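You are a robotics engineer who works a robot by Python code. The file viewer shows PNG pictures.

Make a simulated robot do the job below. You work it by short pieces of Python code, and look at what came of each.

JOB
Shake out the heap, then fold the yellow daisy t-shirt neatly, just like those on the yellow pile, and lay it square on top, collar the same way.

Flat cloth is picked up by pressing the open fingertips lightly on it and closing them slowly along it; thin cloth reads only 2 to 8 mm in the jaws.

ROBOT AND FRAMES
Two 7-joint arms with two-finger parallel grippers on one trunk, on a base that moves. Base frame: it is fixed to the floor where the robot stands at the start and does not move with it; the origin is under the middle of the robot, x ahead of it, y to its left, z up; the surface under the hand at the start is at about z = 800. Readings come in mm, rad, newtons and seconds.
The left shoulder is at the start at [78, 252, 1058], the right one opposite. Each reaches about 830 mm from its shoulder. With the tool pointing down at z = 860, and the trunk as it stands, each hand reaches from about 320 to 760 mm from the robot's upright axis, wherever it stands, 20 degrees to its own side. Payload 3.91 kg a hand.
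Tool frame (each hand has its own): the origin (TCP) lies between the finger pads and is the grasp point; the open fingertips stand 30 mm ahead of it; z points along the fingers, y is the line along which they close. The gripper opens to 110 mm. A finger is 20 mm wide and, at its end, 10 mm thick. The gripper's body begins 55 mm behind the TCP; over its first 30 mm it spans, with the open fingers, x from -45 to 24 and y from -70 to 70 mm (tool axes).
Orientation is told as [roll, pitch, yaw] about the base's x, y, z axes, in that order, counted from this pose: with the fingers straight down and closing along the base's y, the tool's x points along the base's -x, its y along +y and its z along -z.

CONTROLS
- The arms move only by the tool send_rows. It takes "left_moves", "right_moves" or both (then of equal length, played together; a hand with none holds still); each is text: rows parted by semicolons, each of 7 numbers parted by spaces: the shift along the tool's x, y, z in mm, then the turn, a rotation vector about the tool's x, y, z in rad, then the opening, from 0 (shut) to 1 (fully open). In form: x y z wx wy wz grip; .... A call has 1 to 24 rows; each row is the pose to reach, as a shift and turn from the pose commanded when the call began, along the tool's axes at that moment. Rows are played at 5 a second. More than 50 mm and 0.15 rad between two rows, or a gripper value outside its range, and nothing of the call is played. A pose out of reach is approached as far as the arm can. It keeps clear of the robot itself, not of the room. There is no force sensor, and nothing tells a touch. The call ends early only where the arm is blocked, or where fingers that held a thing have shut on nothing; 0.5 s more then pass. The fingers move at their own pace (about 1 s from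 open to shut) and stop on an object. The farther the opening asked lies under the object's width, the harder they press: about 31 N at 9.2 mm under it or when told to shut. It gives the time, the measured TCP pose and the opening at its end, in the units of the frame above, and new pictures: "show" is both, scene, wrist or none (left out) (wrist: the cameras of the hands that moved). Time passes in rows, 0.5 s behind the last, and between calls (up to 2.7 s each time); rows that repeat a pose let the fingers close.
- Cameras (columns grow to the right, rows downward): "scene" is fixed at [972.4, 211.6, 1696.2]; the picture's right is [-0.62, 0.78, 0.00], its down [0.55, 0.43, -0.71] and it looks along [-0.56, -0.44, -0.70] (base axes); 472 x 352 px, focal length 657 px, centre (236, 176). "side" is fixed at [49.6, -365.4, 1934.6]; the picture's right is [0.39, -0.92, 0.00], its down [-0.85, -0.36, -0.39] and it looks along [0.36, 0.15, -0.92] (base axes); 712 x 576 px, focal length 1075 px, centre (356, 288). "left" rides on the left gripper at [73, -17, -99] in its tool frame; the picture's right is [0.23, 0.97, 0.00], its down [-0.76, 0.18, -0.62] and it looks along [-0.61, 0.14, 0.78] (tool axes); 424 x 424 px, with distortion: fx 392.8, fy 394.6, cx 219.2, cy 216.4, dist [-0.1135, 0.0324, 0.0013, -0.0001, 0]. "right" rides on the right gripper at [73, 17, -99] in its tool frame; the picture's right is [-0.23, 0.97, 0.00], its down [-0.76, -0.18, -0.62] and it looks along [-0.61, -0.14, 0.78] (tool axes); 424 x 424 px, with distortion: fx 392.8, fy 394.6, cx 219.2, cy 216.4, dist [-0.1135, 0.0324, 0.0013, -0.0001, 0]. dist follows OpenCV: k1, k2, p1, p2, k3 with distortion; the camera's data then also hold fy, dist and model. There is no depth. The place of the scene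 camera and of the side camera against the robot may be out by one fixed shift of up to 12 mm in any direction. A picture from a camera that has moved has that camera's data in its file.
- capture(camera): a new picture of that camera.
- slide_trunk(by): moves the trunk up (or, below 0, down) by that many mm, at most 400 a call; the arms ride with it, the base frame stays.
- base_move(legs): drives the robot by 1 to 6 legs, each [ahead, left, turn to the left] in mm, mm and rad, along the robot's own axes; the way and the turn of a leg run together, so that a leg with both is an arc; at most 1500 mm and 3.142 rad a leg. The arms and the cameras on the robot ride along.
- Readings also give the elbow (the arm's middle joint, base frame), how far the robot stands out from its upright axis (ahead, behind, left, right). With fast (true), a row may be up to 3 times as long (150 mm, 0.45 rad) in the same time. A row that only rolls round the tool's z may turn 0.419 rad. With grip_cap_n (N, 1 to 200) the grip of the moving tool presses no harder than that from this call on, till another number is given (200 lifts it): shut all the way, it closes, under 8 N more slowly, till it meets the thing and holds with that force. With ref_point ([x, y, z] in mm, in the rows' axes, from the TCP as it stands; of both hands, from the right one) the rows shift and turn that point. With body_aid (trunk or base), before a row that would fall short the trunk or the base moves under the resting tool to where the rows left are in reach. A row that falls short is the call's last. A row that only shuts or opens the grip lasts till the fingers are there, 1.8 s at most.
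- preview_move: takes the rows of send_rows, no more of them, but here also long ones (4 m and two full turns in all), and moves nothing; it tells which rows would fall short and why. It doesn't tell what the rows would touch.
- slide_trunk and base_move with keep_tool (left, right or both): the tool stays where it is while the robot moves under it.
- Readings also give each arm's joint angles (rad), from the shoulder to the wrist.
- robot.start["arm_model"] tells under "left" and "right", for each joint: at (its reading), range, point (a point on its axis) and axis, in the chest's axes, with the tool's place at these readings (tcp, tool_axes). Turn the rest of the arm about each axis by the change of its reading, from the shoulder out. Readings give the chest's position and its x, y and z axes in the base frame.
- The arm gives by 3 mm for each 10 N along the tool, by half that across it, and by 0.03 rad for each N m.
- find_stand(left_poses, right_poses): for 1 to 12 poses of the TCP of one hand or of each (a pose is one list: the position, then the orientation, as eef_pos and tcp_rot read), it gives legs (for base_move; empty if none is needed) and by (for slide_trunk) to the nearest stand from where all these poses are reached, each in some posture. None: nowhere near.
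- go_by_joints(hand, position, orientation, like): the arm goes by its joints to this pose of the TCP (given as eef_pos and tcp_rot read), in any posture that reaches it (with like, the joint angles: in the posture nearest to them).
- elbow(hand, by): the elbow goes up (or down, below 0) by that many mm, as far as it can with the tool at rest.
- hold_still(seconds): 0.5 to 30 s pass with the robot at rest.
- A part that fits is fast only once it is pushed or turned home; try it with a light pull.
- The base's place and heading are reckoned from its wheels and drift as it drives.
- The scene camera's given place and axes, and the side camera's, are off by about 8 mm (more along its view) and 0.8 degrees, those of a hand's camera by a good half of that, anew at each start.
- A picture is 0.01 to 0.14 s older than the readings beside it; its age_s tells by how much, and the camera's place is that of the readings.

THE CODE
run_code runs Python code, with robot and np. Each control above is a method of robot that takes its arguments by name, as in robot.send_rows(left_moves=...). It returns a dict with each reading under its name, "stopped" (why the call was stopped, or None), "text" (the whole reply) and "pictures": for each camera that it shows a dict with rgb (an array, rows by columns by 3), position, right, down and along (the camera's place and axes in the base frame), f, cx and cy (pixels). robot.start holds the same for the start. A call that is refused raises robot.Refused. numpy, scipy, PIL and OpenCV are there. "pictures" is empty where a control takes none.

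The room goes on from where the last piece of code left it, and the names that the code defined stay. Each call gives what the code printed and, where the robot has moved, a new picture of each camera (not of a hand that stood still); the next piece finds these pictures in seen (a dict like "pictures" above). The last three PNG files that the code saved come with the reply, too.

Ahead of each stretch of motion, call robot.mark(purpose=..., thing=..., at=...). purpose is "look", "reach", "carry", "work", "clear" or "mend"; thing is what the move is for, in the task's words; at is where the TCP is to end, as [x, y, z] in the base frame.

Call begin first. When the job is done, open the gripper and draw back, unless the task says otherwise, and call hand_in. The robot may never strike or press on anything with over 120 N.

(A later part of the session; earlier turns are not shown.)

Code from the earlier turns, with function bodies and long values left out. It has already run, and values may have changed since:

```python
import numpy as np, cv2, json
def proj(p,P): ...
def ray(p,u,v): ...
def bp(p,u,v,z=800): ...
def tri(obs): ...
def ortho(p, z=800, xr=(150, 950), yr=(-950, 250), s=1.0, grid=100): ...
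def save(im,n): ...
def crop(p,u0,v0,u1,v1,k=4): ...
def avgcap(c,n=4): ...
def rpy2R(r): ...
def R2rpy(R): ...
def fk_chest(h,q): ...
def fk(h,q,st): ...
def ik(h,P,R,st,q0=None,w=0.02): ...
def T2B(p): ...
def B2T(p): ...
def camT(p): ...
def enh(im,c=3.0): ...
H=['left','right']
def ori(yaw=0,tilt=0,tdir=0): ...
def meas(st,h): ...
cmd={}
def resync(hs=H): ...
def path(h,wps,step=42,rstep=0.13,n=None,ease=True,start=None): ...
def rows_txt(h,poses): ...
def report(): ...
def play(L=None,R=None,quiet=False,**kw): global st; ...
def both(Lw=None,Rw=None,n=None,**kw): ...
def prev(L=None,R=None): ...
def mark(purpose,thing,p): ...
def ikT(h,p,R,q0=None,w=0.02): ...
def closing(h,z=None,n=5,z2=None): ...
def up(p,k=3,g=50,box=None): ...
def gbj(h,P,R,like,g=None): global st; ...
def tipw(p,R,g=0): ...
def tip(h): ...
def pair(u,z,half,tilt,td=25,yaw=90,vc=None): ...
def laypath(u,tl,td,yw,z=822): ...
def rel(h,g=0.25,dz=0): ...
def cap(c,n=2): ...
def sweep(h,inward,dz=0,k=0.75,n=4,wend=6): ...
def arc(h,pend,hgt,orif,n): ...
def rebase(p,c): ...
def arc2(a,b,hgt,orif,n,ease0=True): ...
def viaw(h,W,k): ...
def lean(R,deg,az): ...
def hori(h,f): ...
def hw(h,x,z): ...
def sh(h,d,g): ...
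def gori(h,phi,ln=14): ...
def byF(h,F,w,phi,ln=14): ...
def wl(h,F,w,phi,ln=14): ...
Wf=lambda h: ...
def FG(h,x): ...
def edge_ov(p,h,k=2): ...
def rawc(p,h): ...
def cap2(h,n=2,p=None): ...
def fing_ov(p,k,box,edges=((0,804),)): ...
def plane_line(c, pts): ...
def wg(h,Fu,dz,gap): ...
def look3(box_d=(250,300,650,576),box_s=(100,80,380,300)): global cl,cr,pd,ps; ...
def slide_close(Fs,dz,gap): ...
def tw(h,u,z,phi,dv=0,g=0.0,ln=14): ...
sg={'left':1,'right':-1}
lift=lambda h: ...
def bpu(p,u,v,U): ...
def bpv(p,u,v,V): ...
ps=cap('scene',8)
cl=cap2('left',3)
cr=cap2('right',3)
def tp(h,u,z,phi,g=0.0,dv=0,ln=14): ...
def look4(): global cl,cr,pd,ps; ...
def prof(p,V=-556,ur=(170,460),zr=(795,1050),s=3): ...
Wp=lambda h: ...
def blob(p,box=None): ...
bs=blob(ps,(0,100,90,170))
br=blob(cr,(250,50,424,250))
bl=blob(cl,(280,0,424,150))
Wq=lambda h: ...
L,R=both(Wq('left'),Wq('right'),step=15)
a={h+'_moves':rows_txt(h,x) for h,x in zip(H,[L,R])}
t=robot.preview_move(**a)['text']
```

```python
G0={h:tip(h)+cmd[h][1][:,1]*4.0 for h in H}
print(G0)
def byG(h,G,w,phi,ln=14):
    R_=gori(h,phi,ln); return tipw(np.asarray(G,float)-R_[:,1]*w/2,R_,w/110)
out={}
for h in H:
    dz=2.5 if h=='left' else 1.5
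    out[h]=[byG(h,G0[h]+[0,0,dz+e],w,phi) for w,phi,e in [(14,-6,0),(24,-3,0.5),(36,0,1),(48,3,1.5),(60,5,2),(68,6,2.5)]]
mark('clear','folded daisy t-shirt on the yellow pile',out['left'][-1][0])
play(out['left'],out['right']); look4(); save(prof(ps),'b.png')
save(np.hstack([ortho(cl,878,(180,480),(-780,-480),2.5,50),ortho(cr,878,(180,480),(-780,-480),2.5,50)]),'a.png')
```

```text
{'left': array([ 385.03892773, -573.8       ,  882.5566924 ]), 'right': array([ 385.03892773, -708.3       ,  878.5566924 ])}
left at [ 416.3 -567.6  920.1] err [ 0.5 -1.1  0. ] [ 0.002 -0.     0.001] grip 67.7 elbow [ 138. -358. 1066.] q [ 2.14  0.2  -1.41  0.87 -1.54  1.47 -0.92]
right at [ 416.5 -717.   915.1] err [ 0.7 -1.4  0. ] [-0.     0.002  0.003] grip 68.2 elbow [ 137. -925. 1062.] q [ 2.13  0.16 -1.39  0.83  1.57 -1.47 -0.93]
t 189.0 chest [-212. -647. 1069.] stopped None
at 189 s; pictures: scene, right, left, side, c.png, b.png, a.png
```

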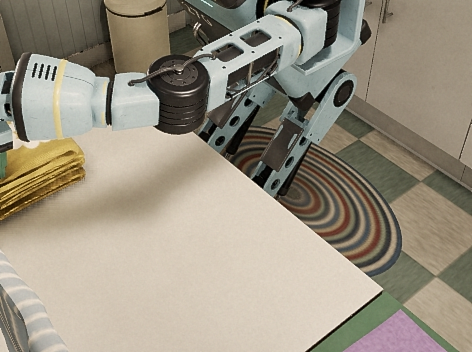

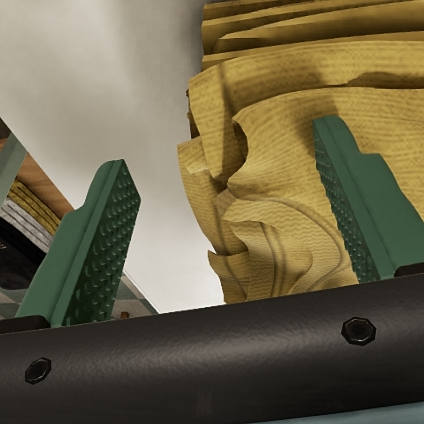

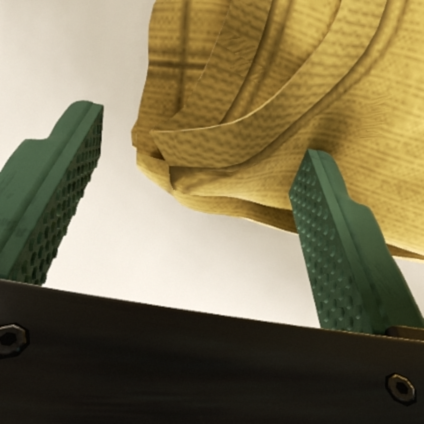

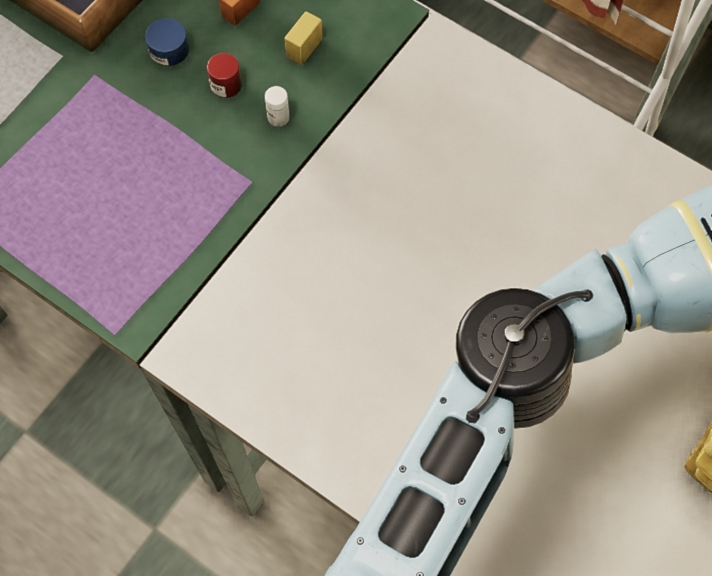

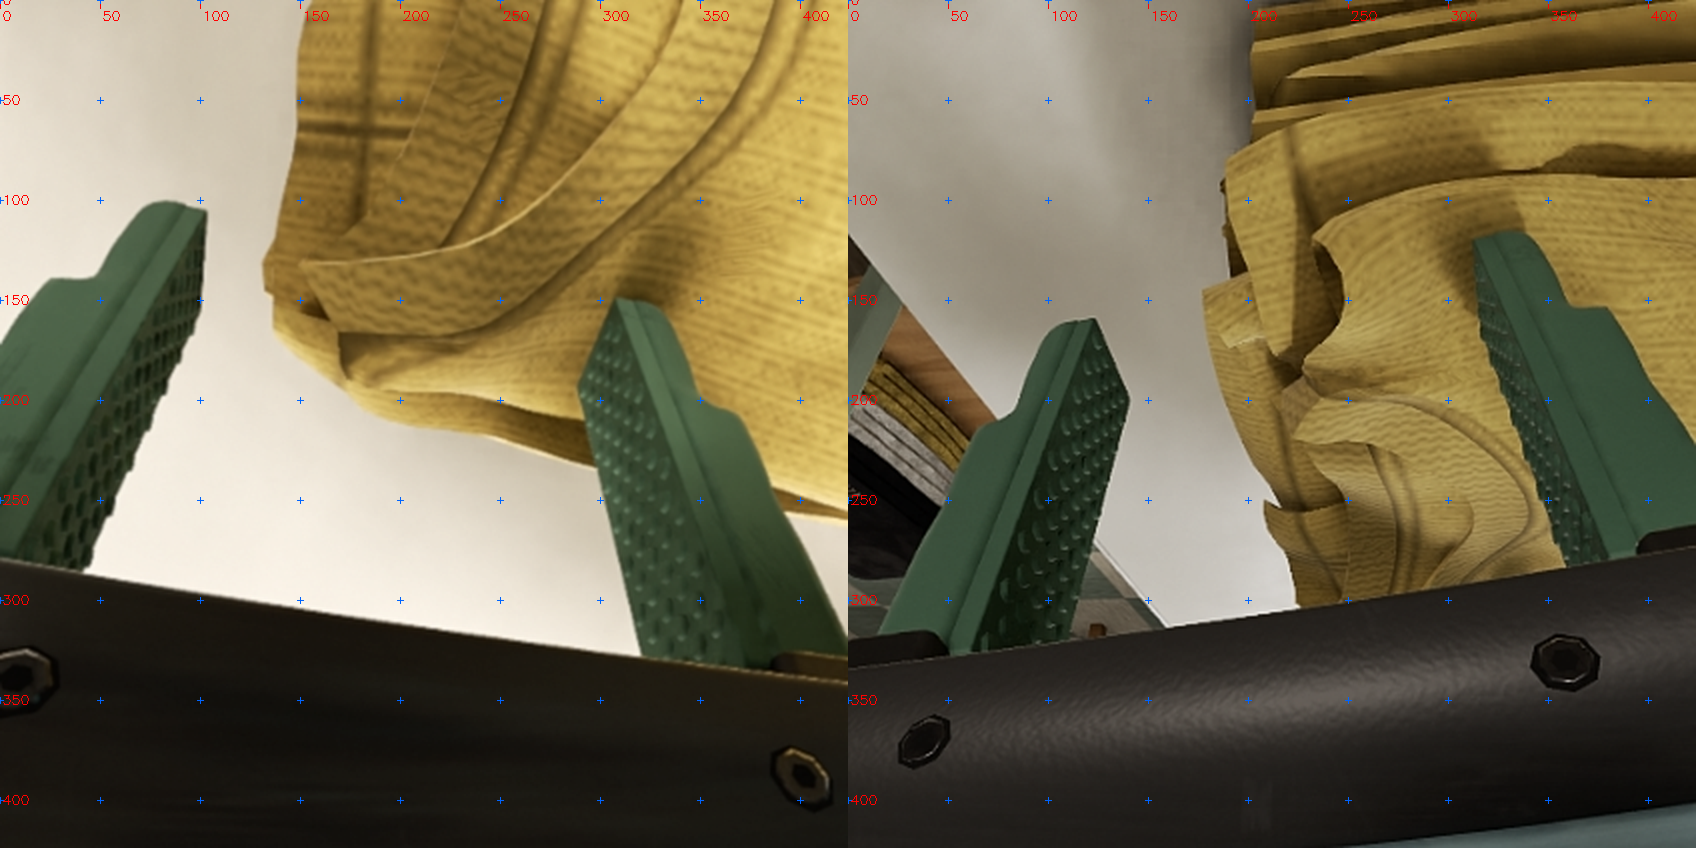

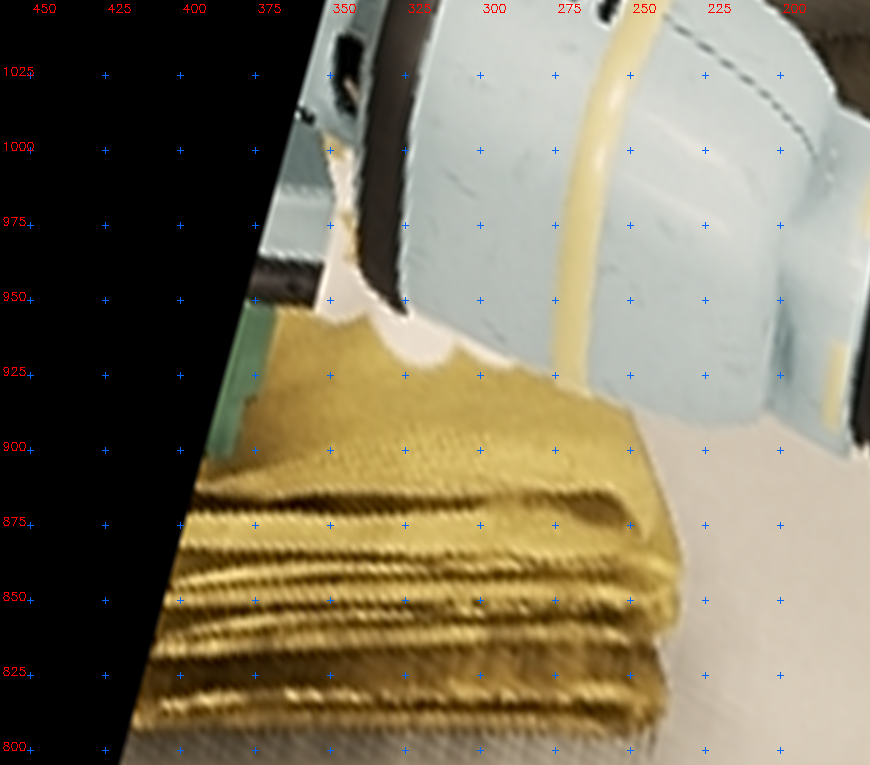

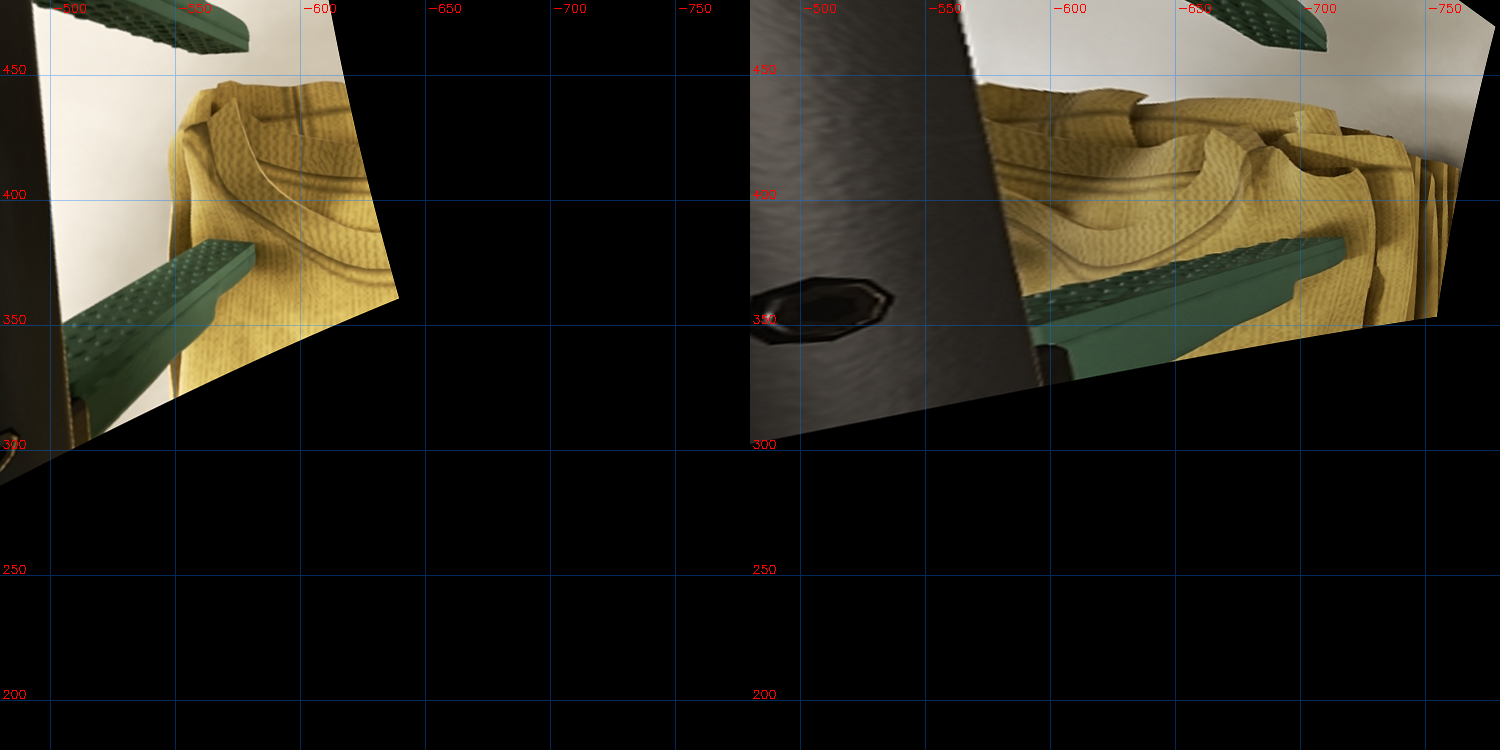

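```python
def rw(h,u,z,phi,g,dv): return tp(h,u,z,phi,g,dv=sg[h]*dv)
Wq=lambda h:[rw(h,416,925,7,0.66,0),rw(h,360,1000,12,0.82,6),rw(h,200,1050,24,1.0,15)]
L,R=both(Wq('left'),Wq('right'),step=38)
a={h+'_moves':rows_txt(h,x) for h,x in zip(H,[L,R])}
t=robot.preview_move(**a)['text']; print(t,len(L))
if t.startswith('every row'):
    mark('clear','hands away from the yellow pile',L[-1][0])
    play(L,R)
    ps=cap('scene',8); cl=cap2('left',3); cr=cap2('right',3)
    save(np.hstack([up(cl,2),up(cr,2)]),'c.png')
    save(up(ps,8,20,box=(0,80,120,230)),'b.png')
    save(np.hstack([ortho(cl,880,(180,480),(-780,-480),2.5,50),ortho(cr,880,(180,480),(-780,-480),2.5,50)]),'a.png')
```

```text
every row is in reach 10
left at [ 188.3 -553.4 1076.2] err [ 0.2 -0.9 -0.4] [-0.    -0.001 -0.002] grip 108.5 elbow [  74. -216. 1148.] q [ 2.43  0.65 -1.28  2.08 -1.52  1.56 -0.15]
right at [ 189.1 -733.1 1072.1] err [ 1.  -1.5 -0.5] [ 0.004  0.004 -0.004] grip 108.0 elbow [   81. -1069.  1139.] q [ 2.38  0.61 -1.24  2.07  1.59 -1.59 -0.13]
t 191.8 chest [-211. -647. 1070.] stopped None
at 192 s; pictures: scene, right, left, side, c.png, b.png, a.png
```

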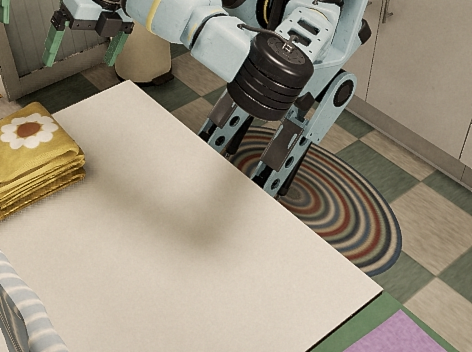

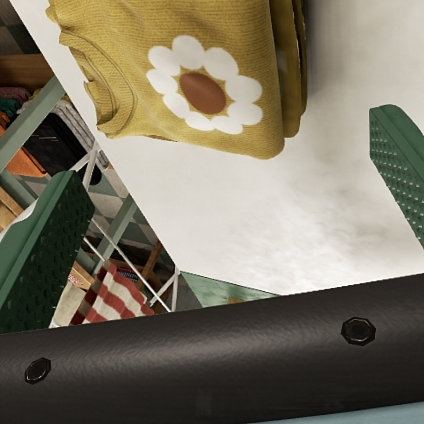

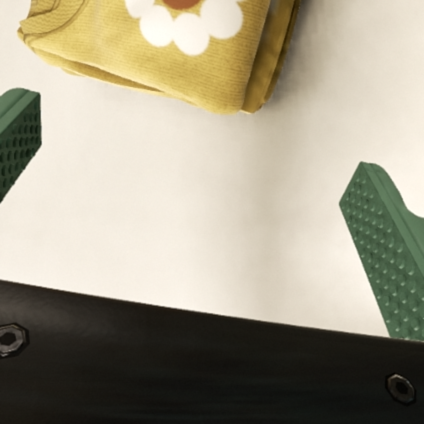

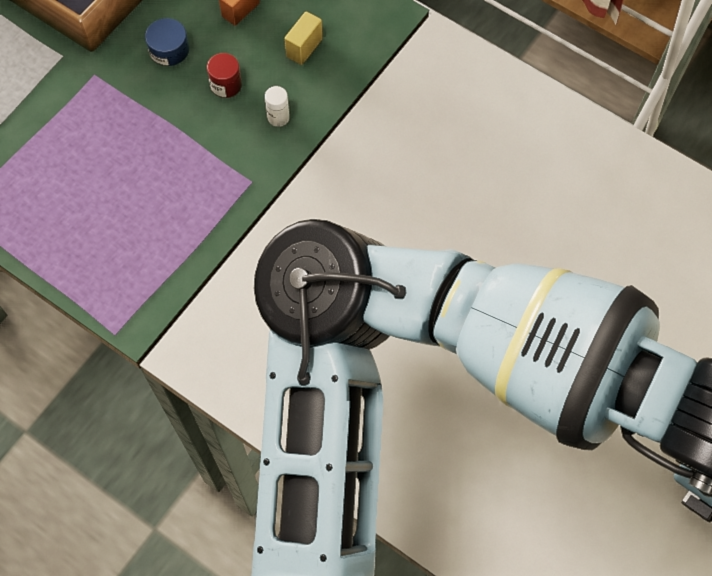

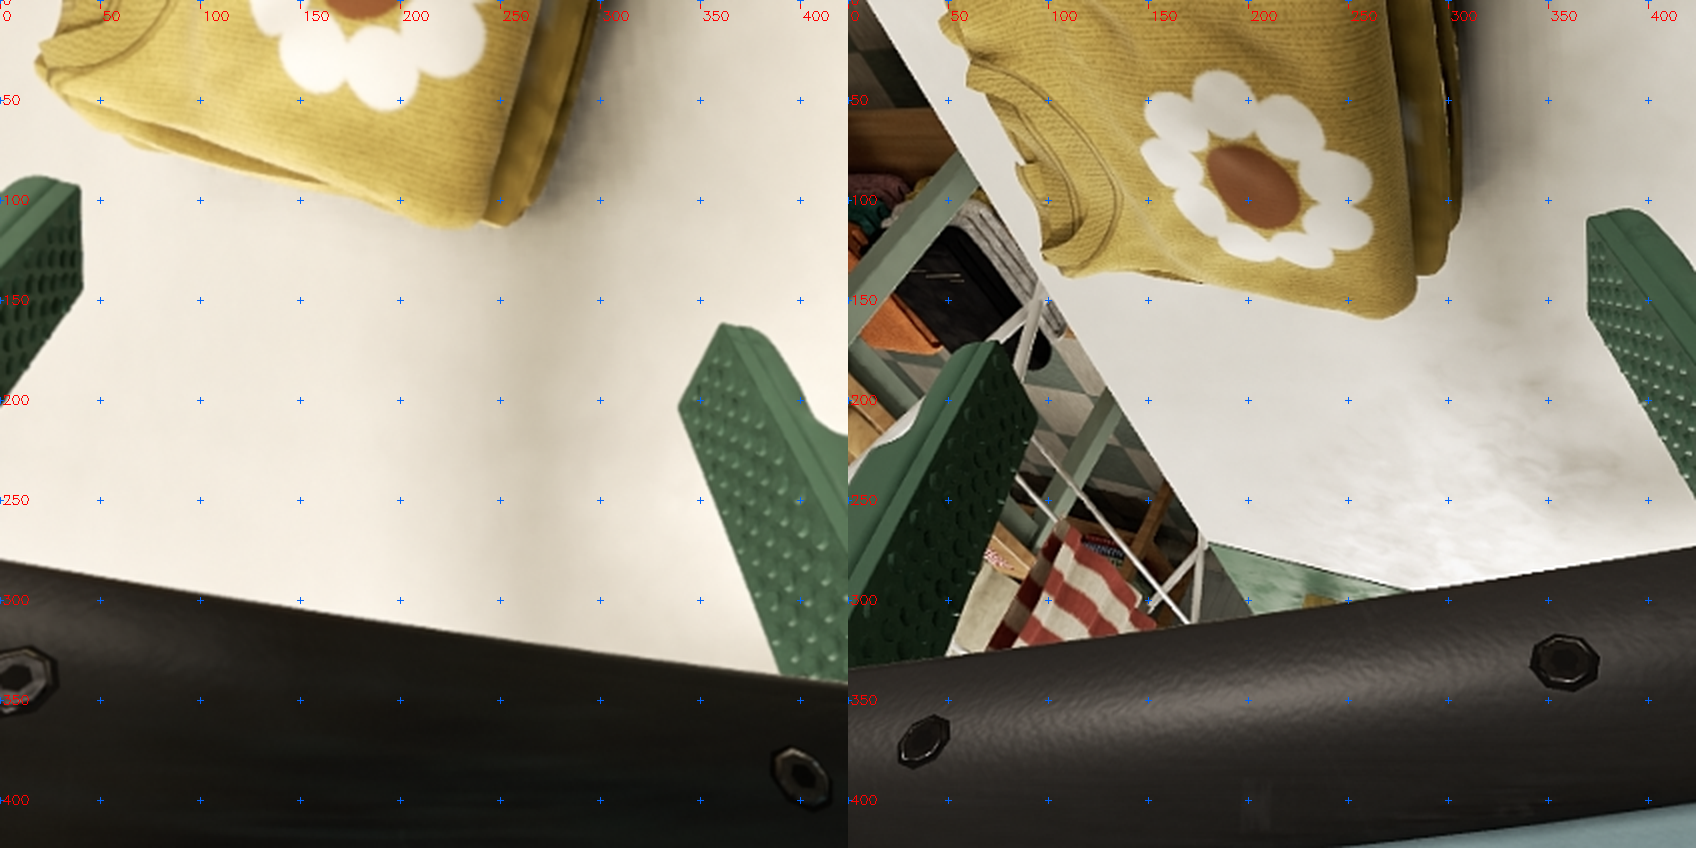

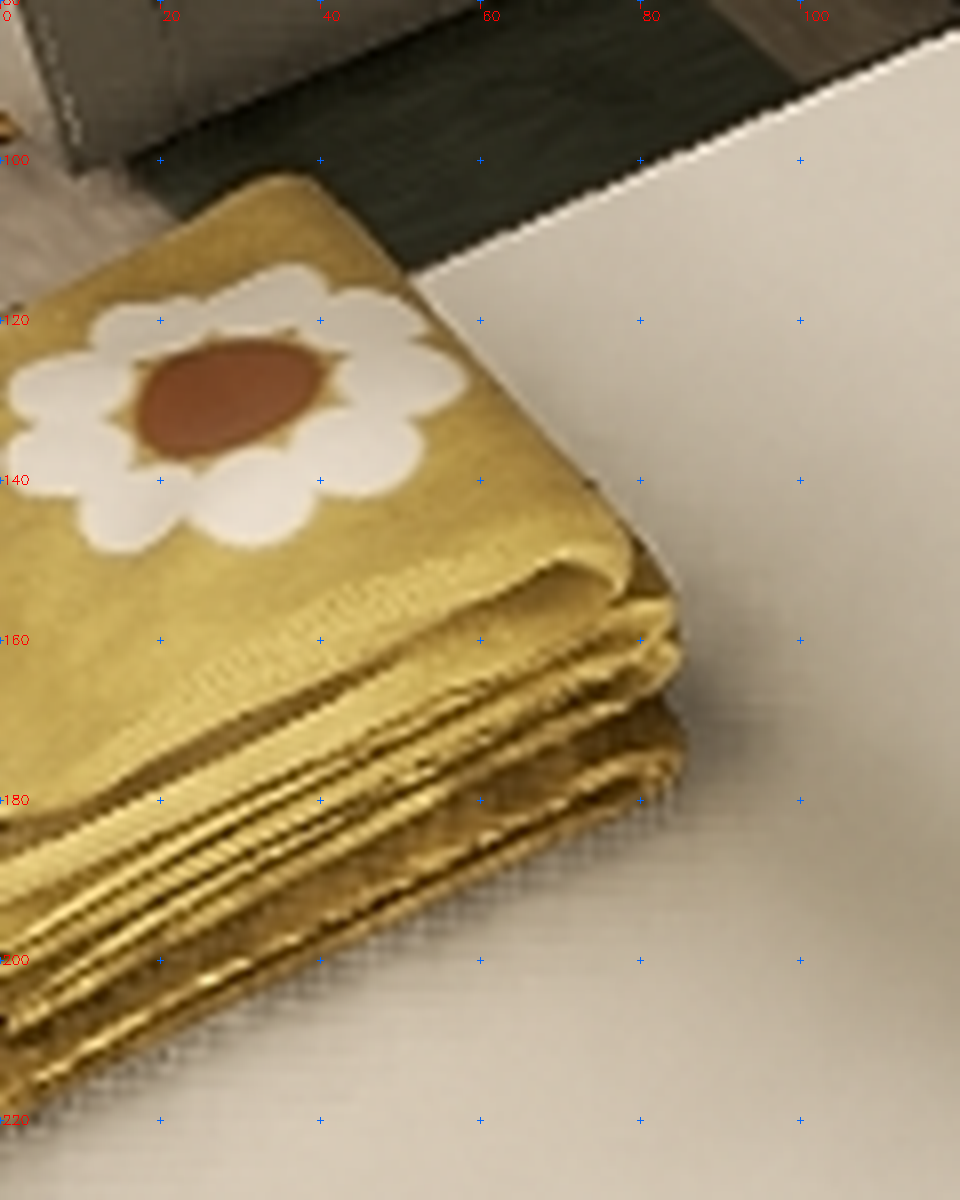

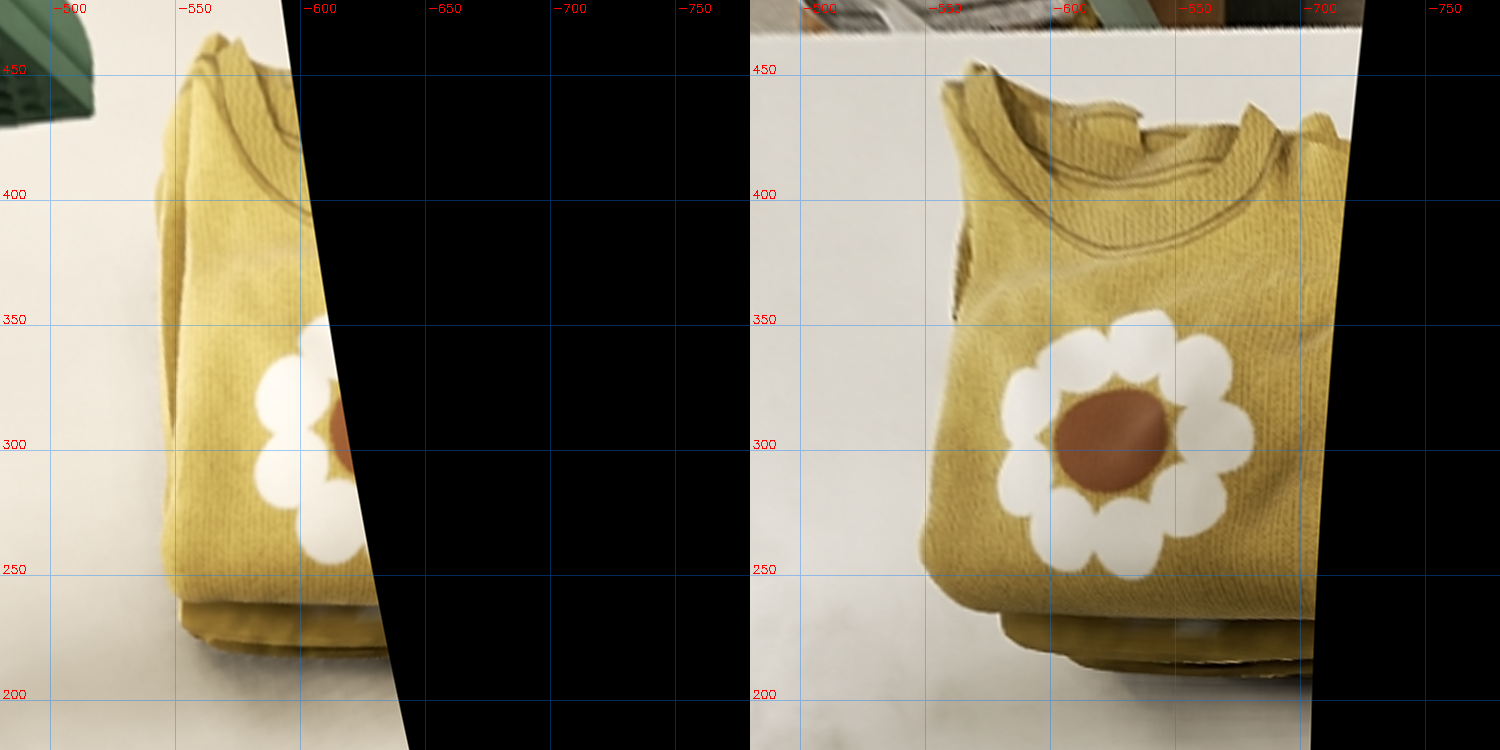

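```python
bs=blob(ps,(0,100,90,170)); br=blob(cr,(150,40,260,140)); print(bs,br)
print('daisy centre',tri([(ps,*bs[0]),(cr,*br[0])]))
save(up(cr,6,20,box=(30,0,320,170)),'a.png')
save(up(cl,6,20,box=(0,0,310,130)),'c.png')
save(prof(ps,s=4,zr=(795,1020)),'b.png')
```

```text
(array([ 28.04285714, 129.56530612]), array([ 17, 123,  23,  14, 245], dtype=int32)) (array([203.32252051,  93.13758389]), array([ 180,   73,   46,   41, 1341], dtype=int32))
daisy centre (array([ 293.04350164, -641.68398146,  899.5433503 ]), [array([ 1., -0.]), array([-2.2, -0.6])])
at 192 s; pictures: a.png, c.png, b.png
```

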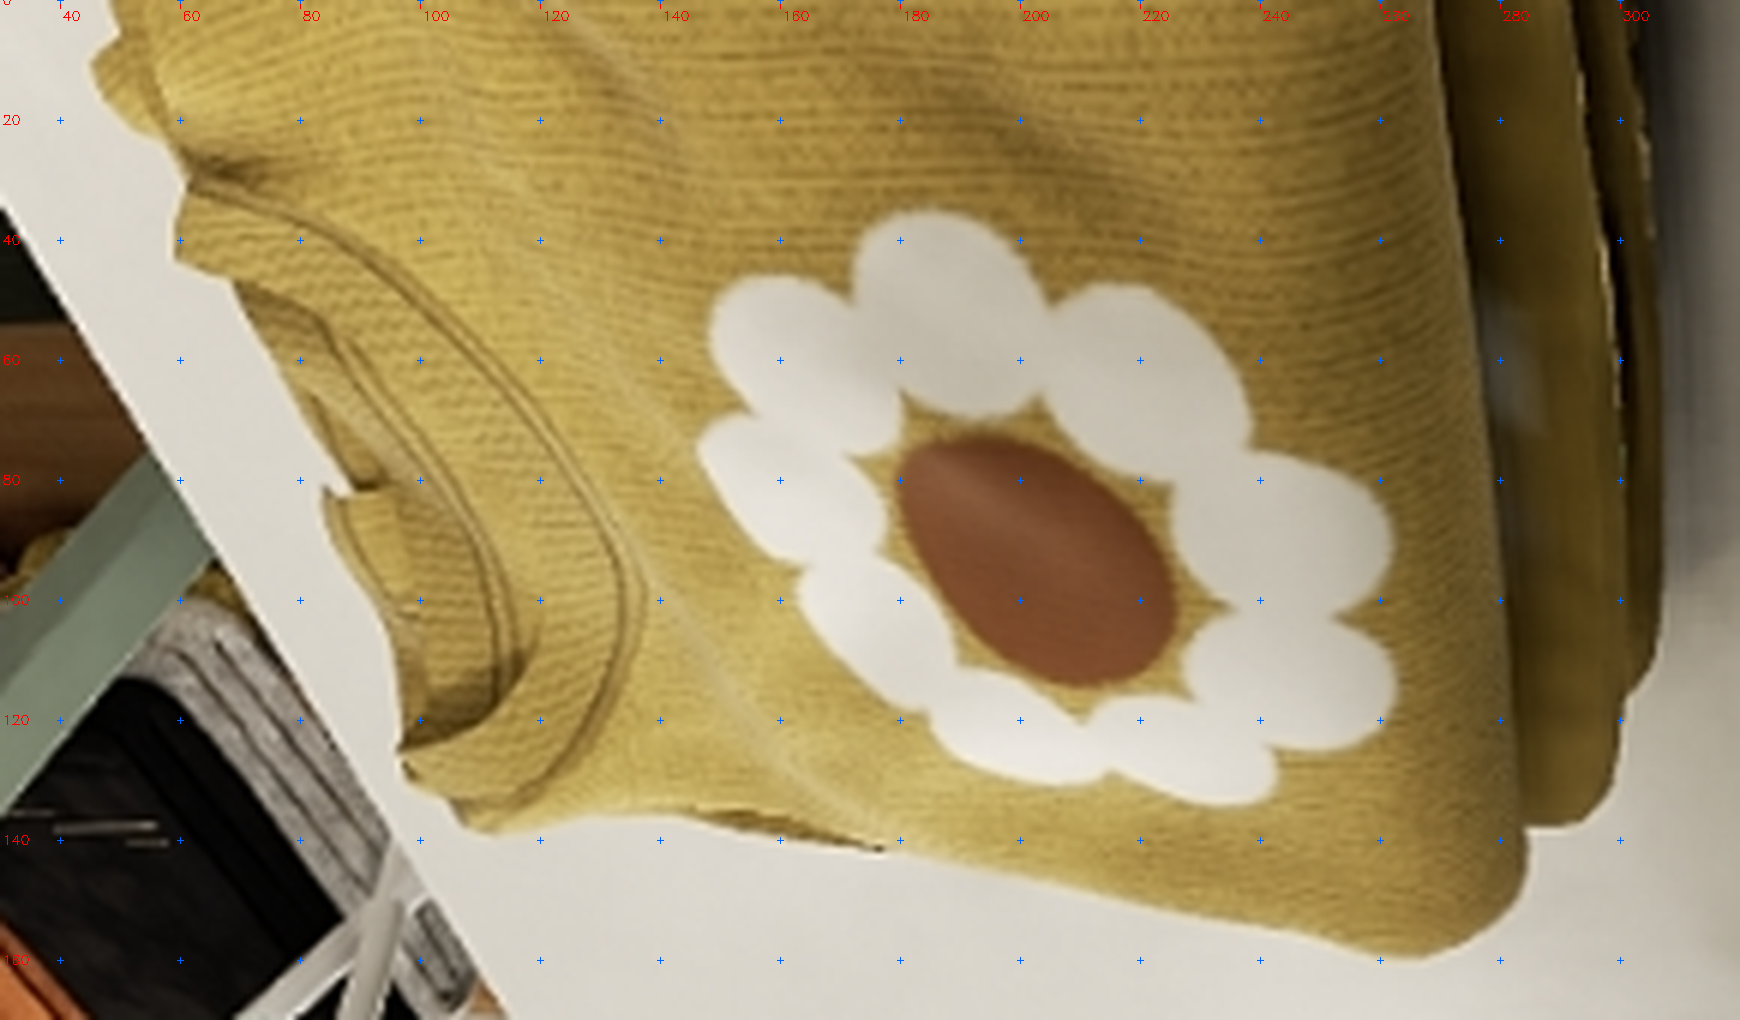

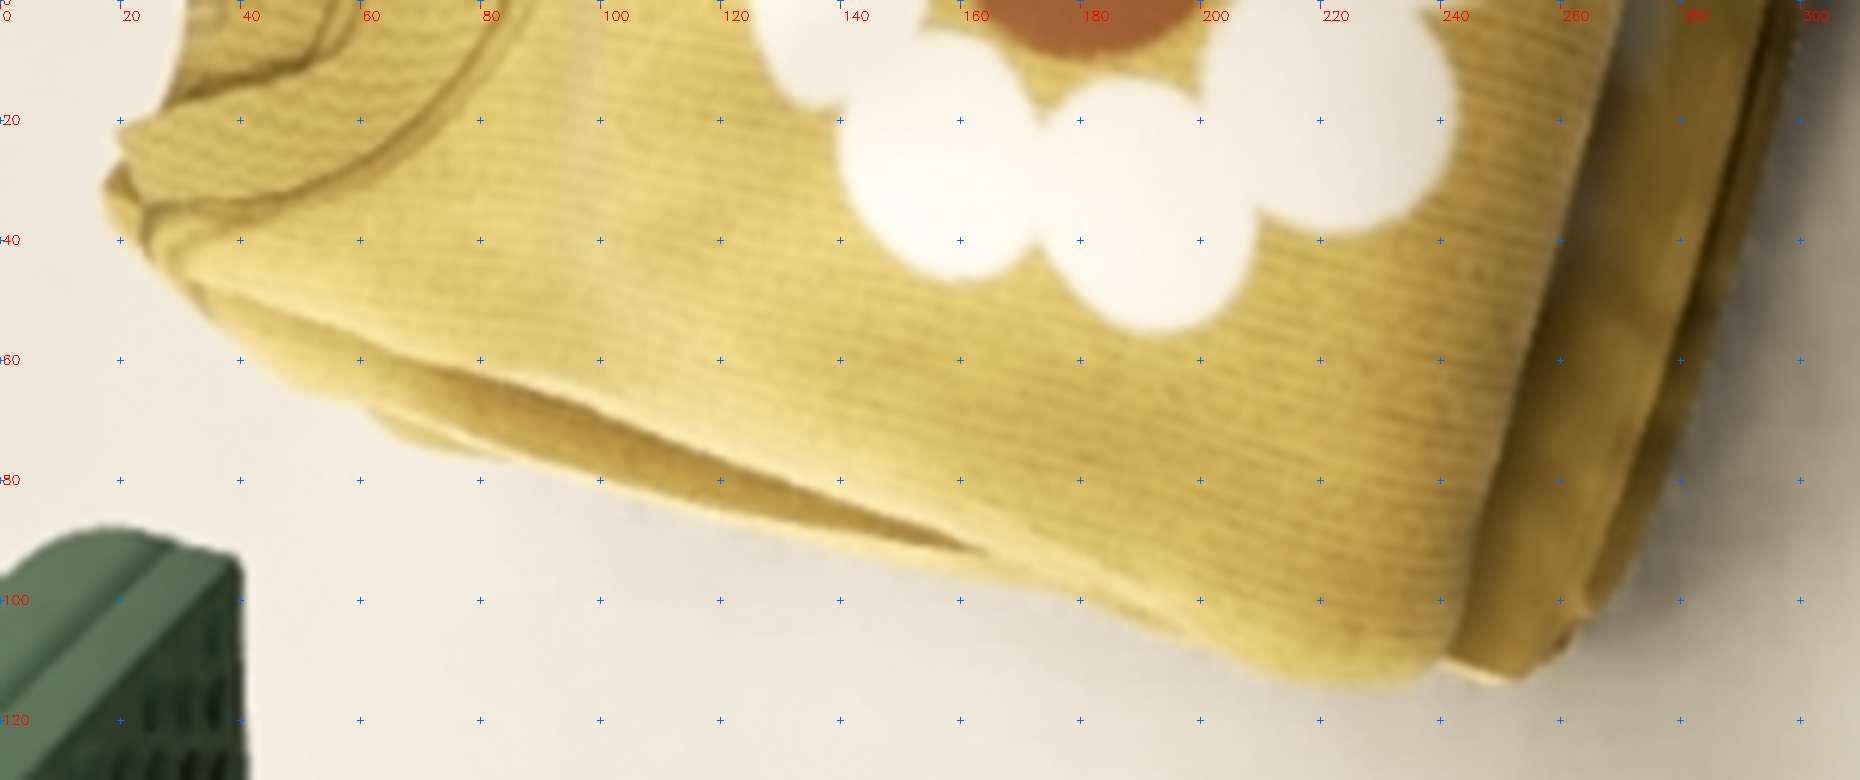

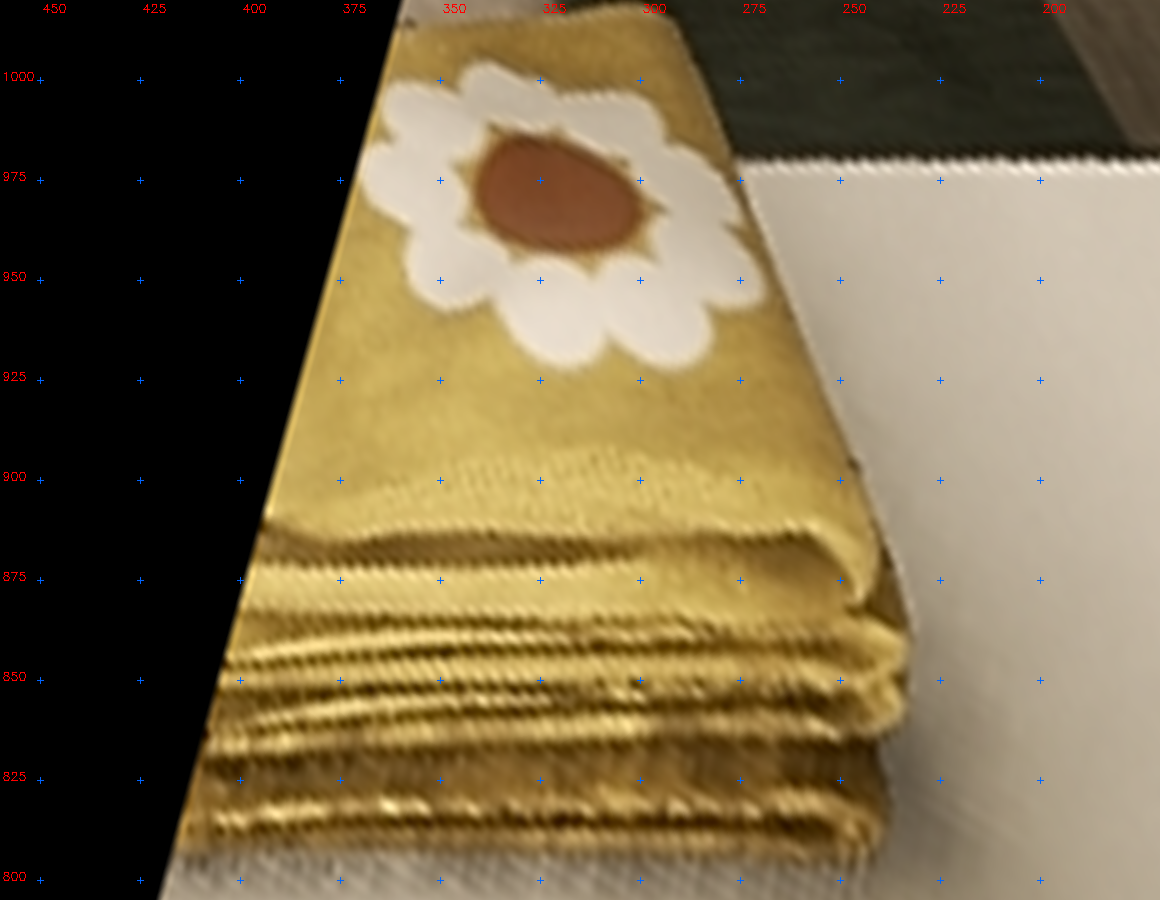

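Request:
hand_in()

```text
Handed in.
```

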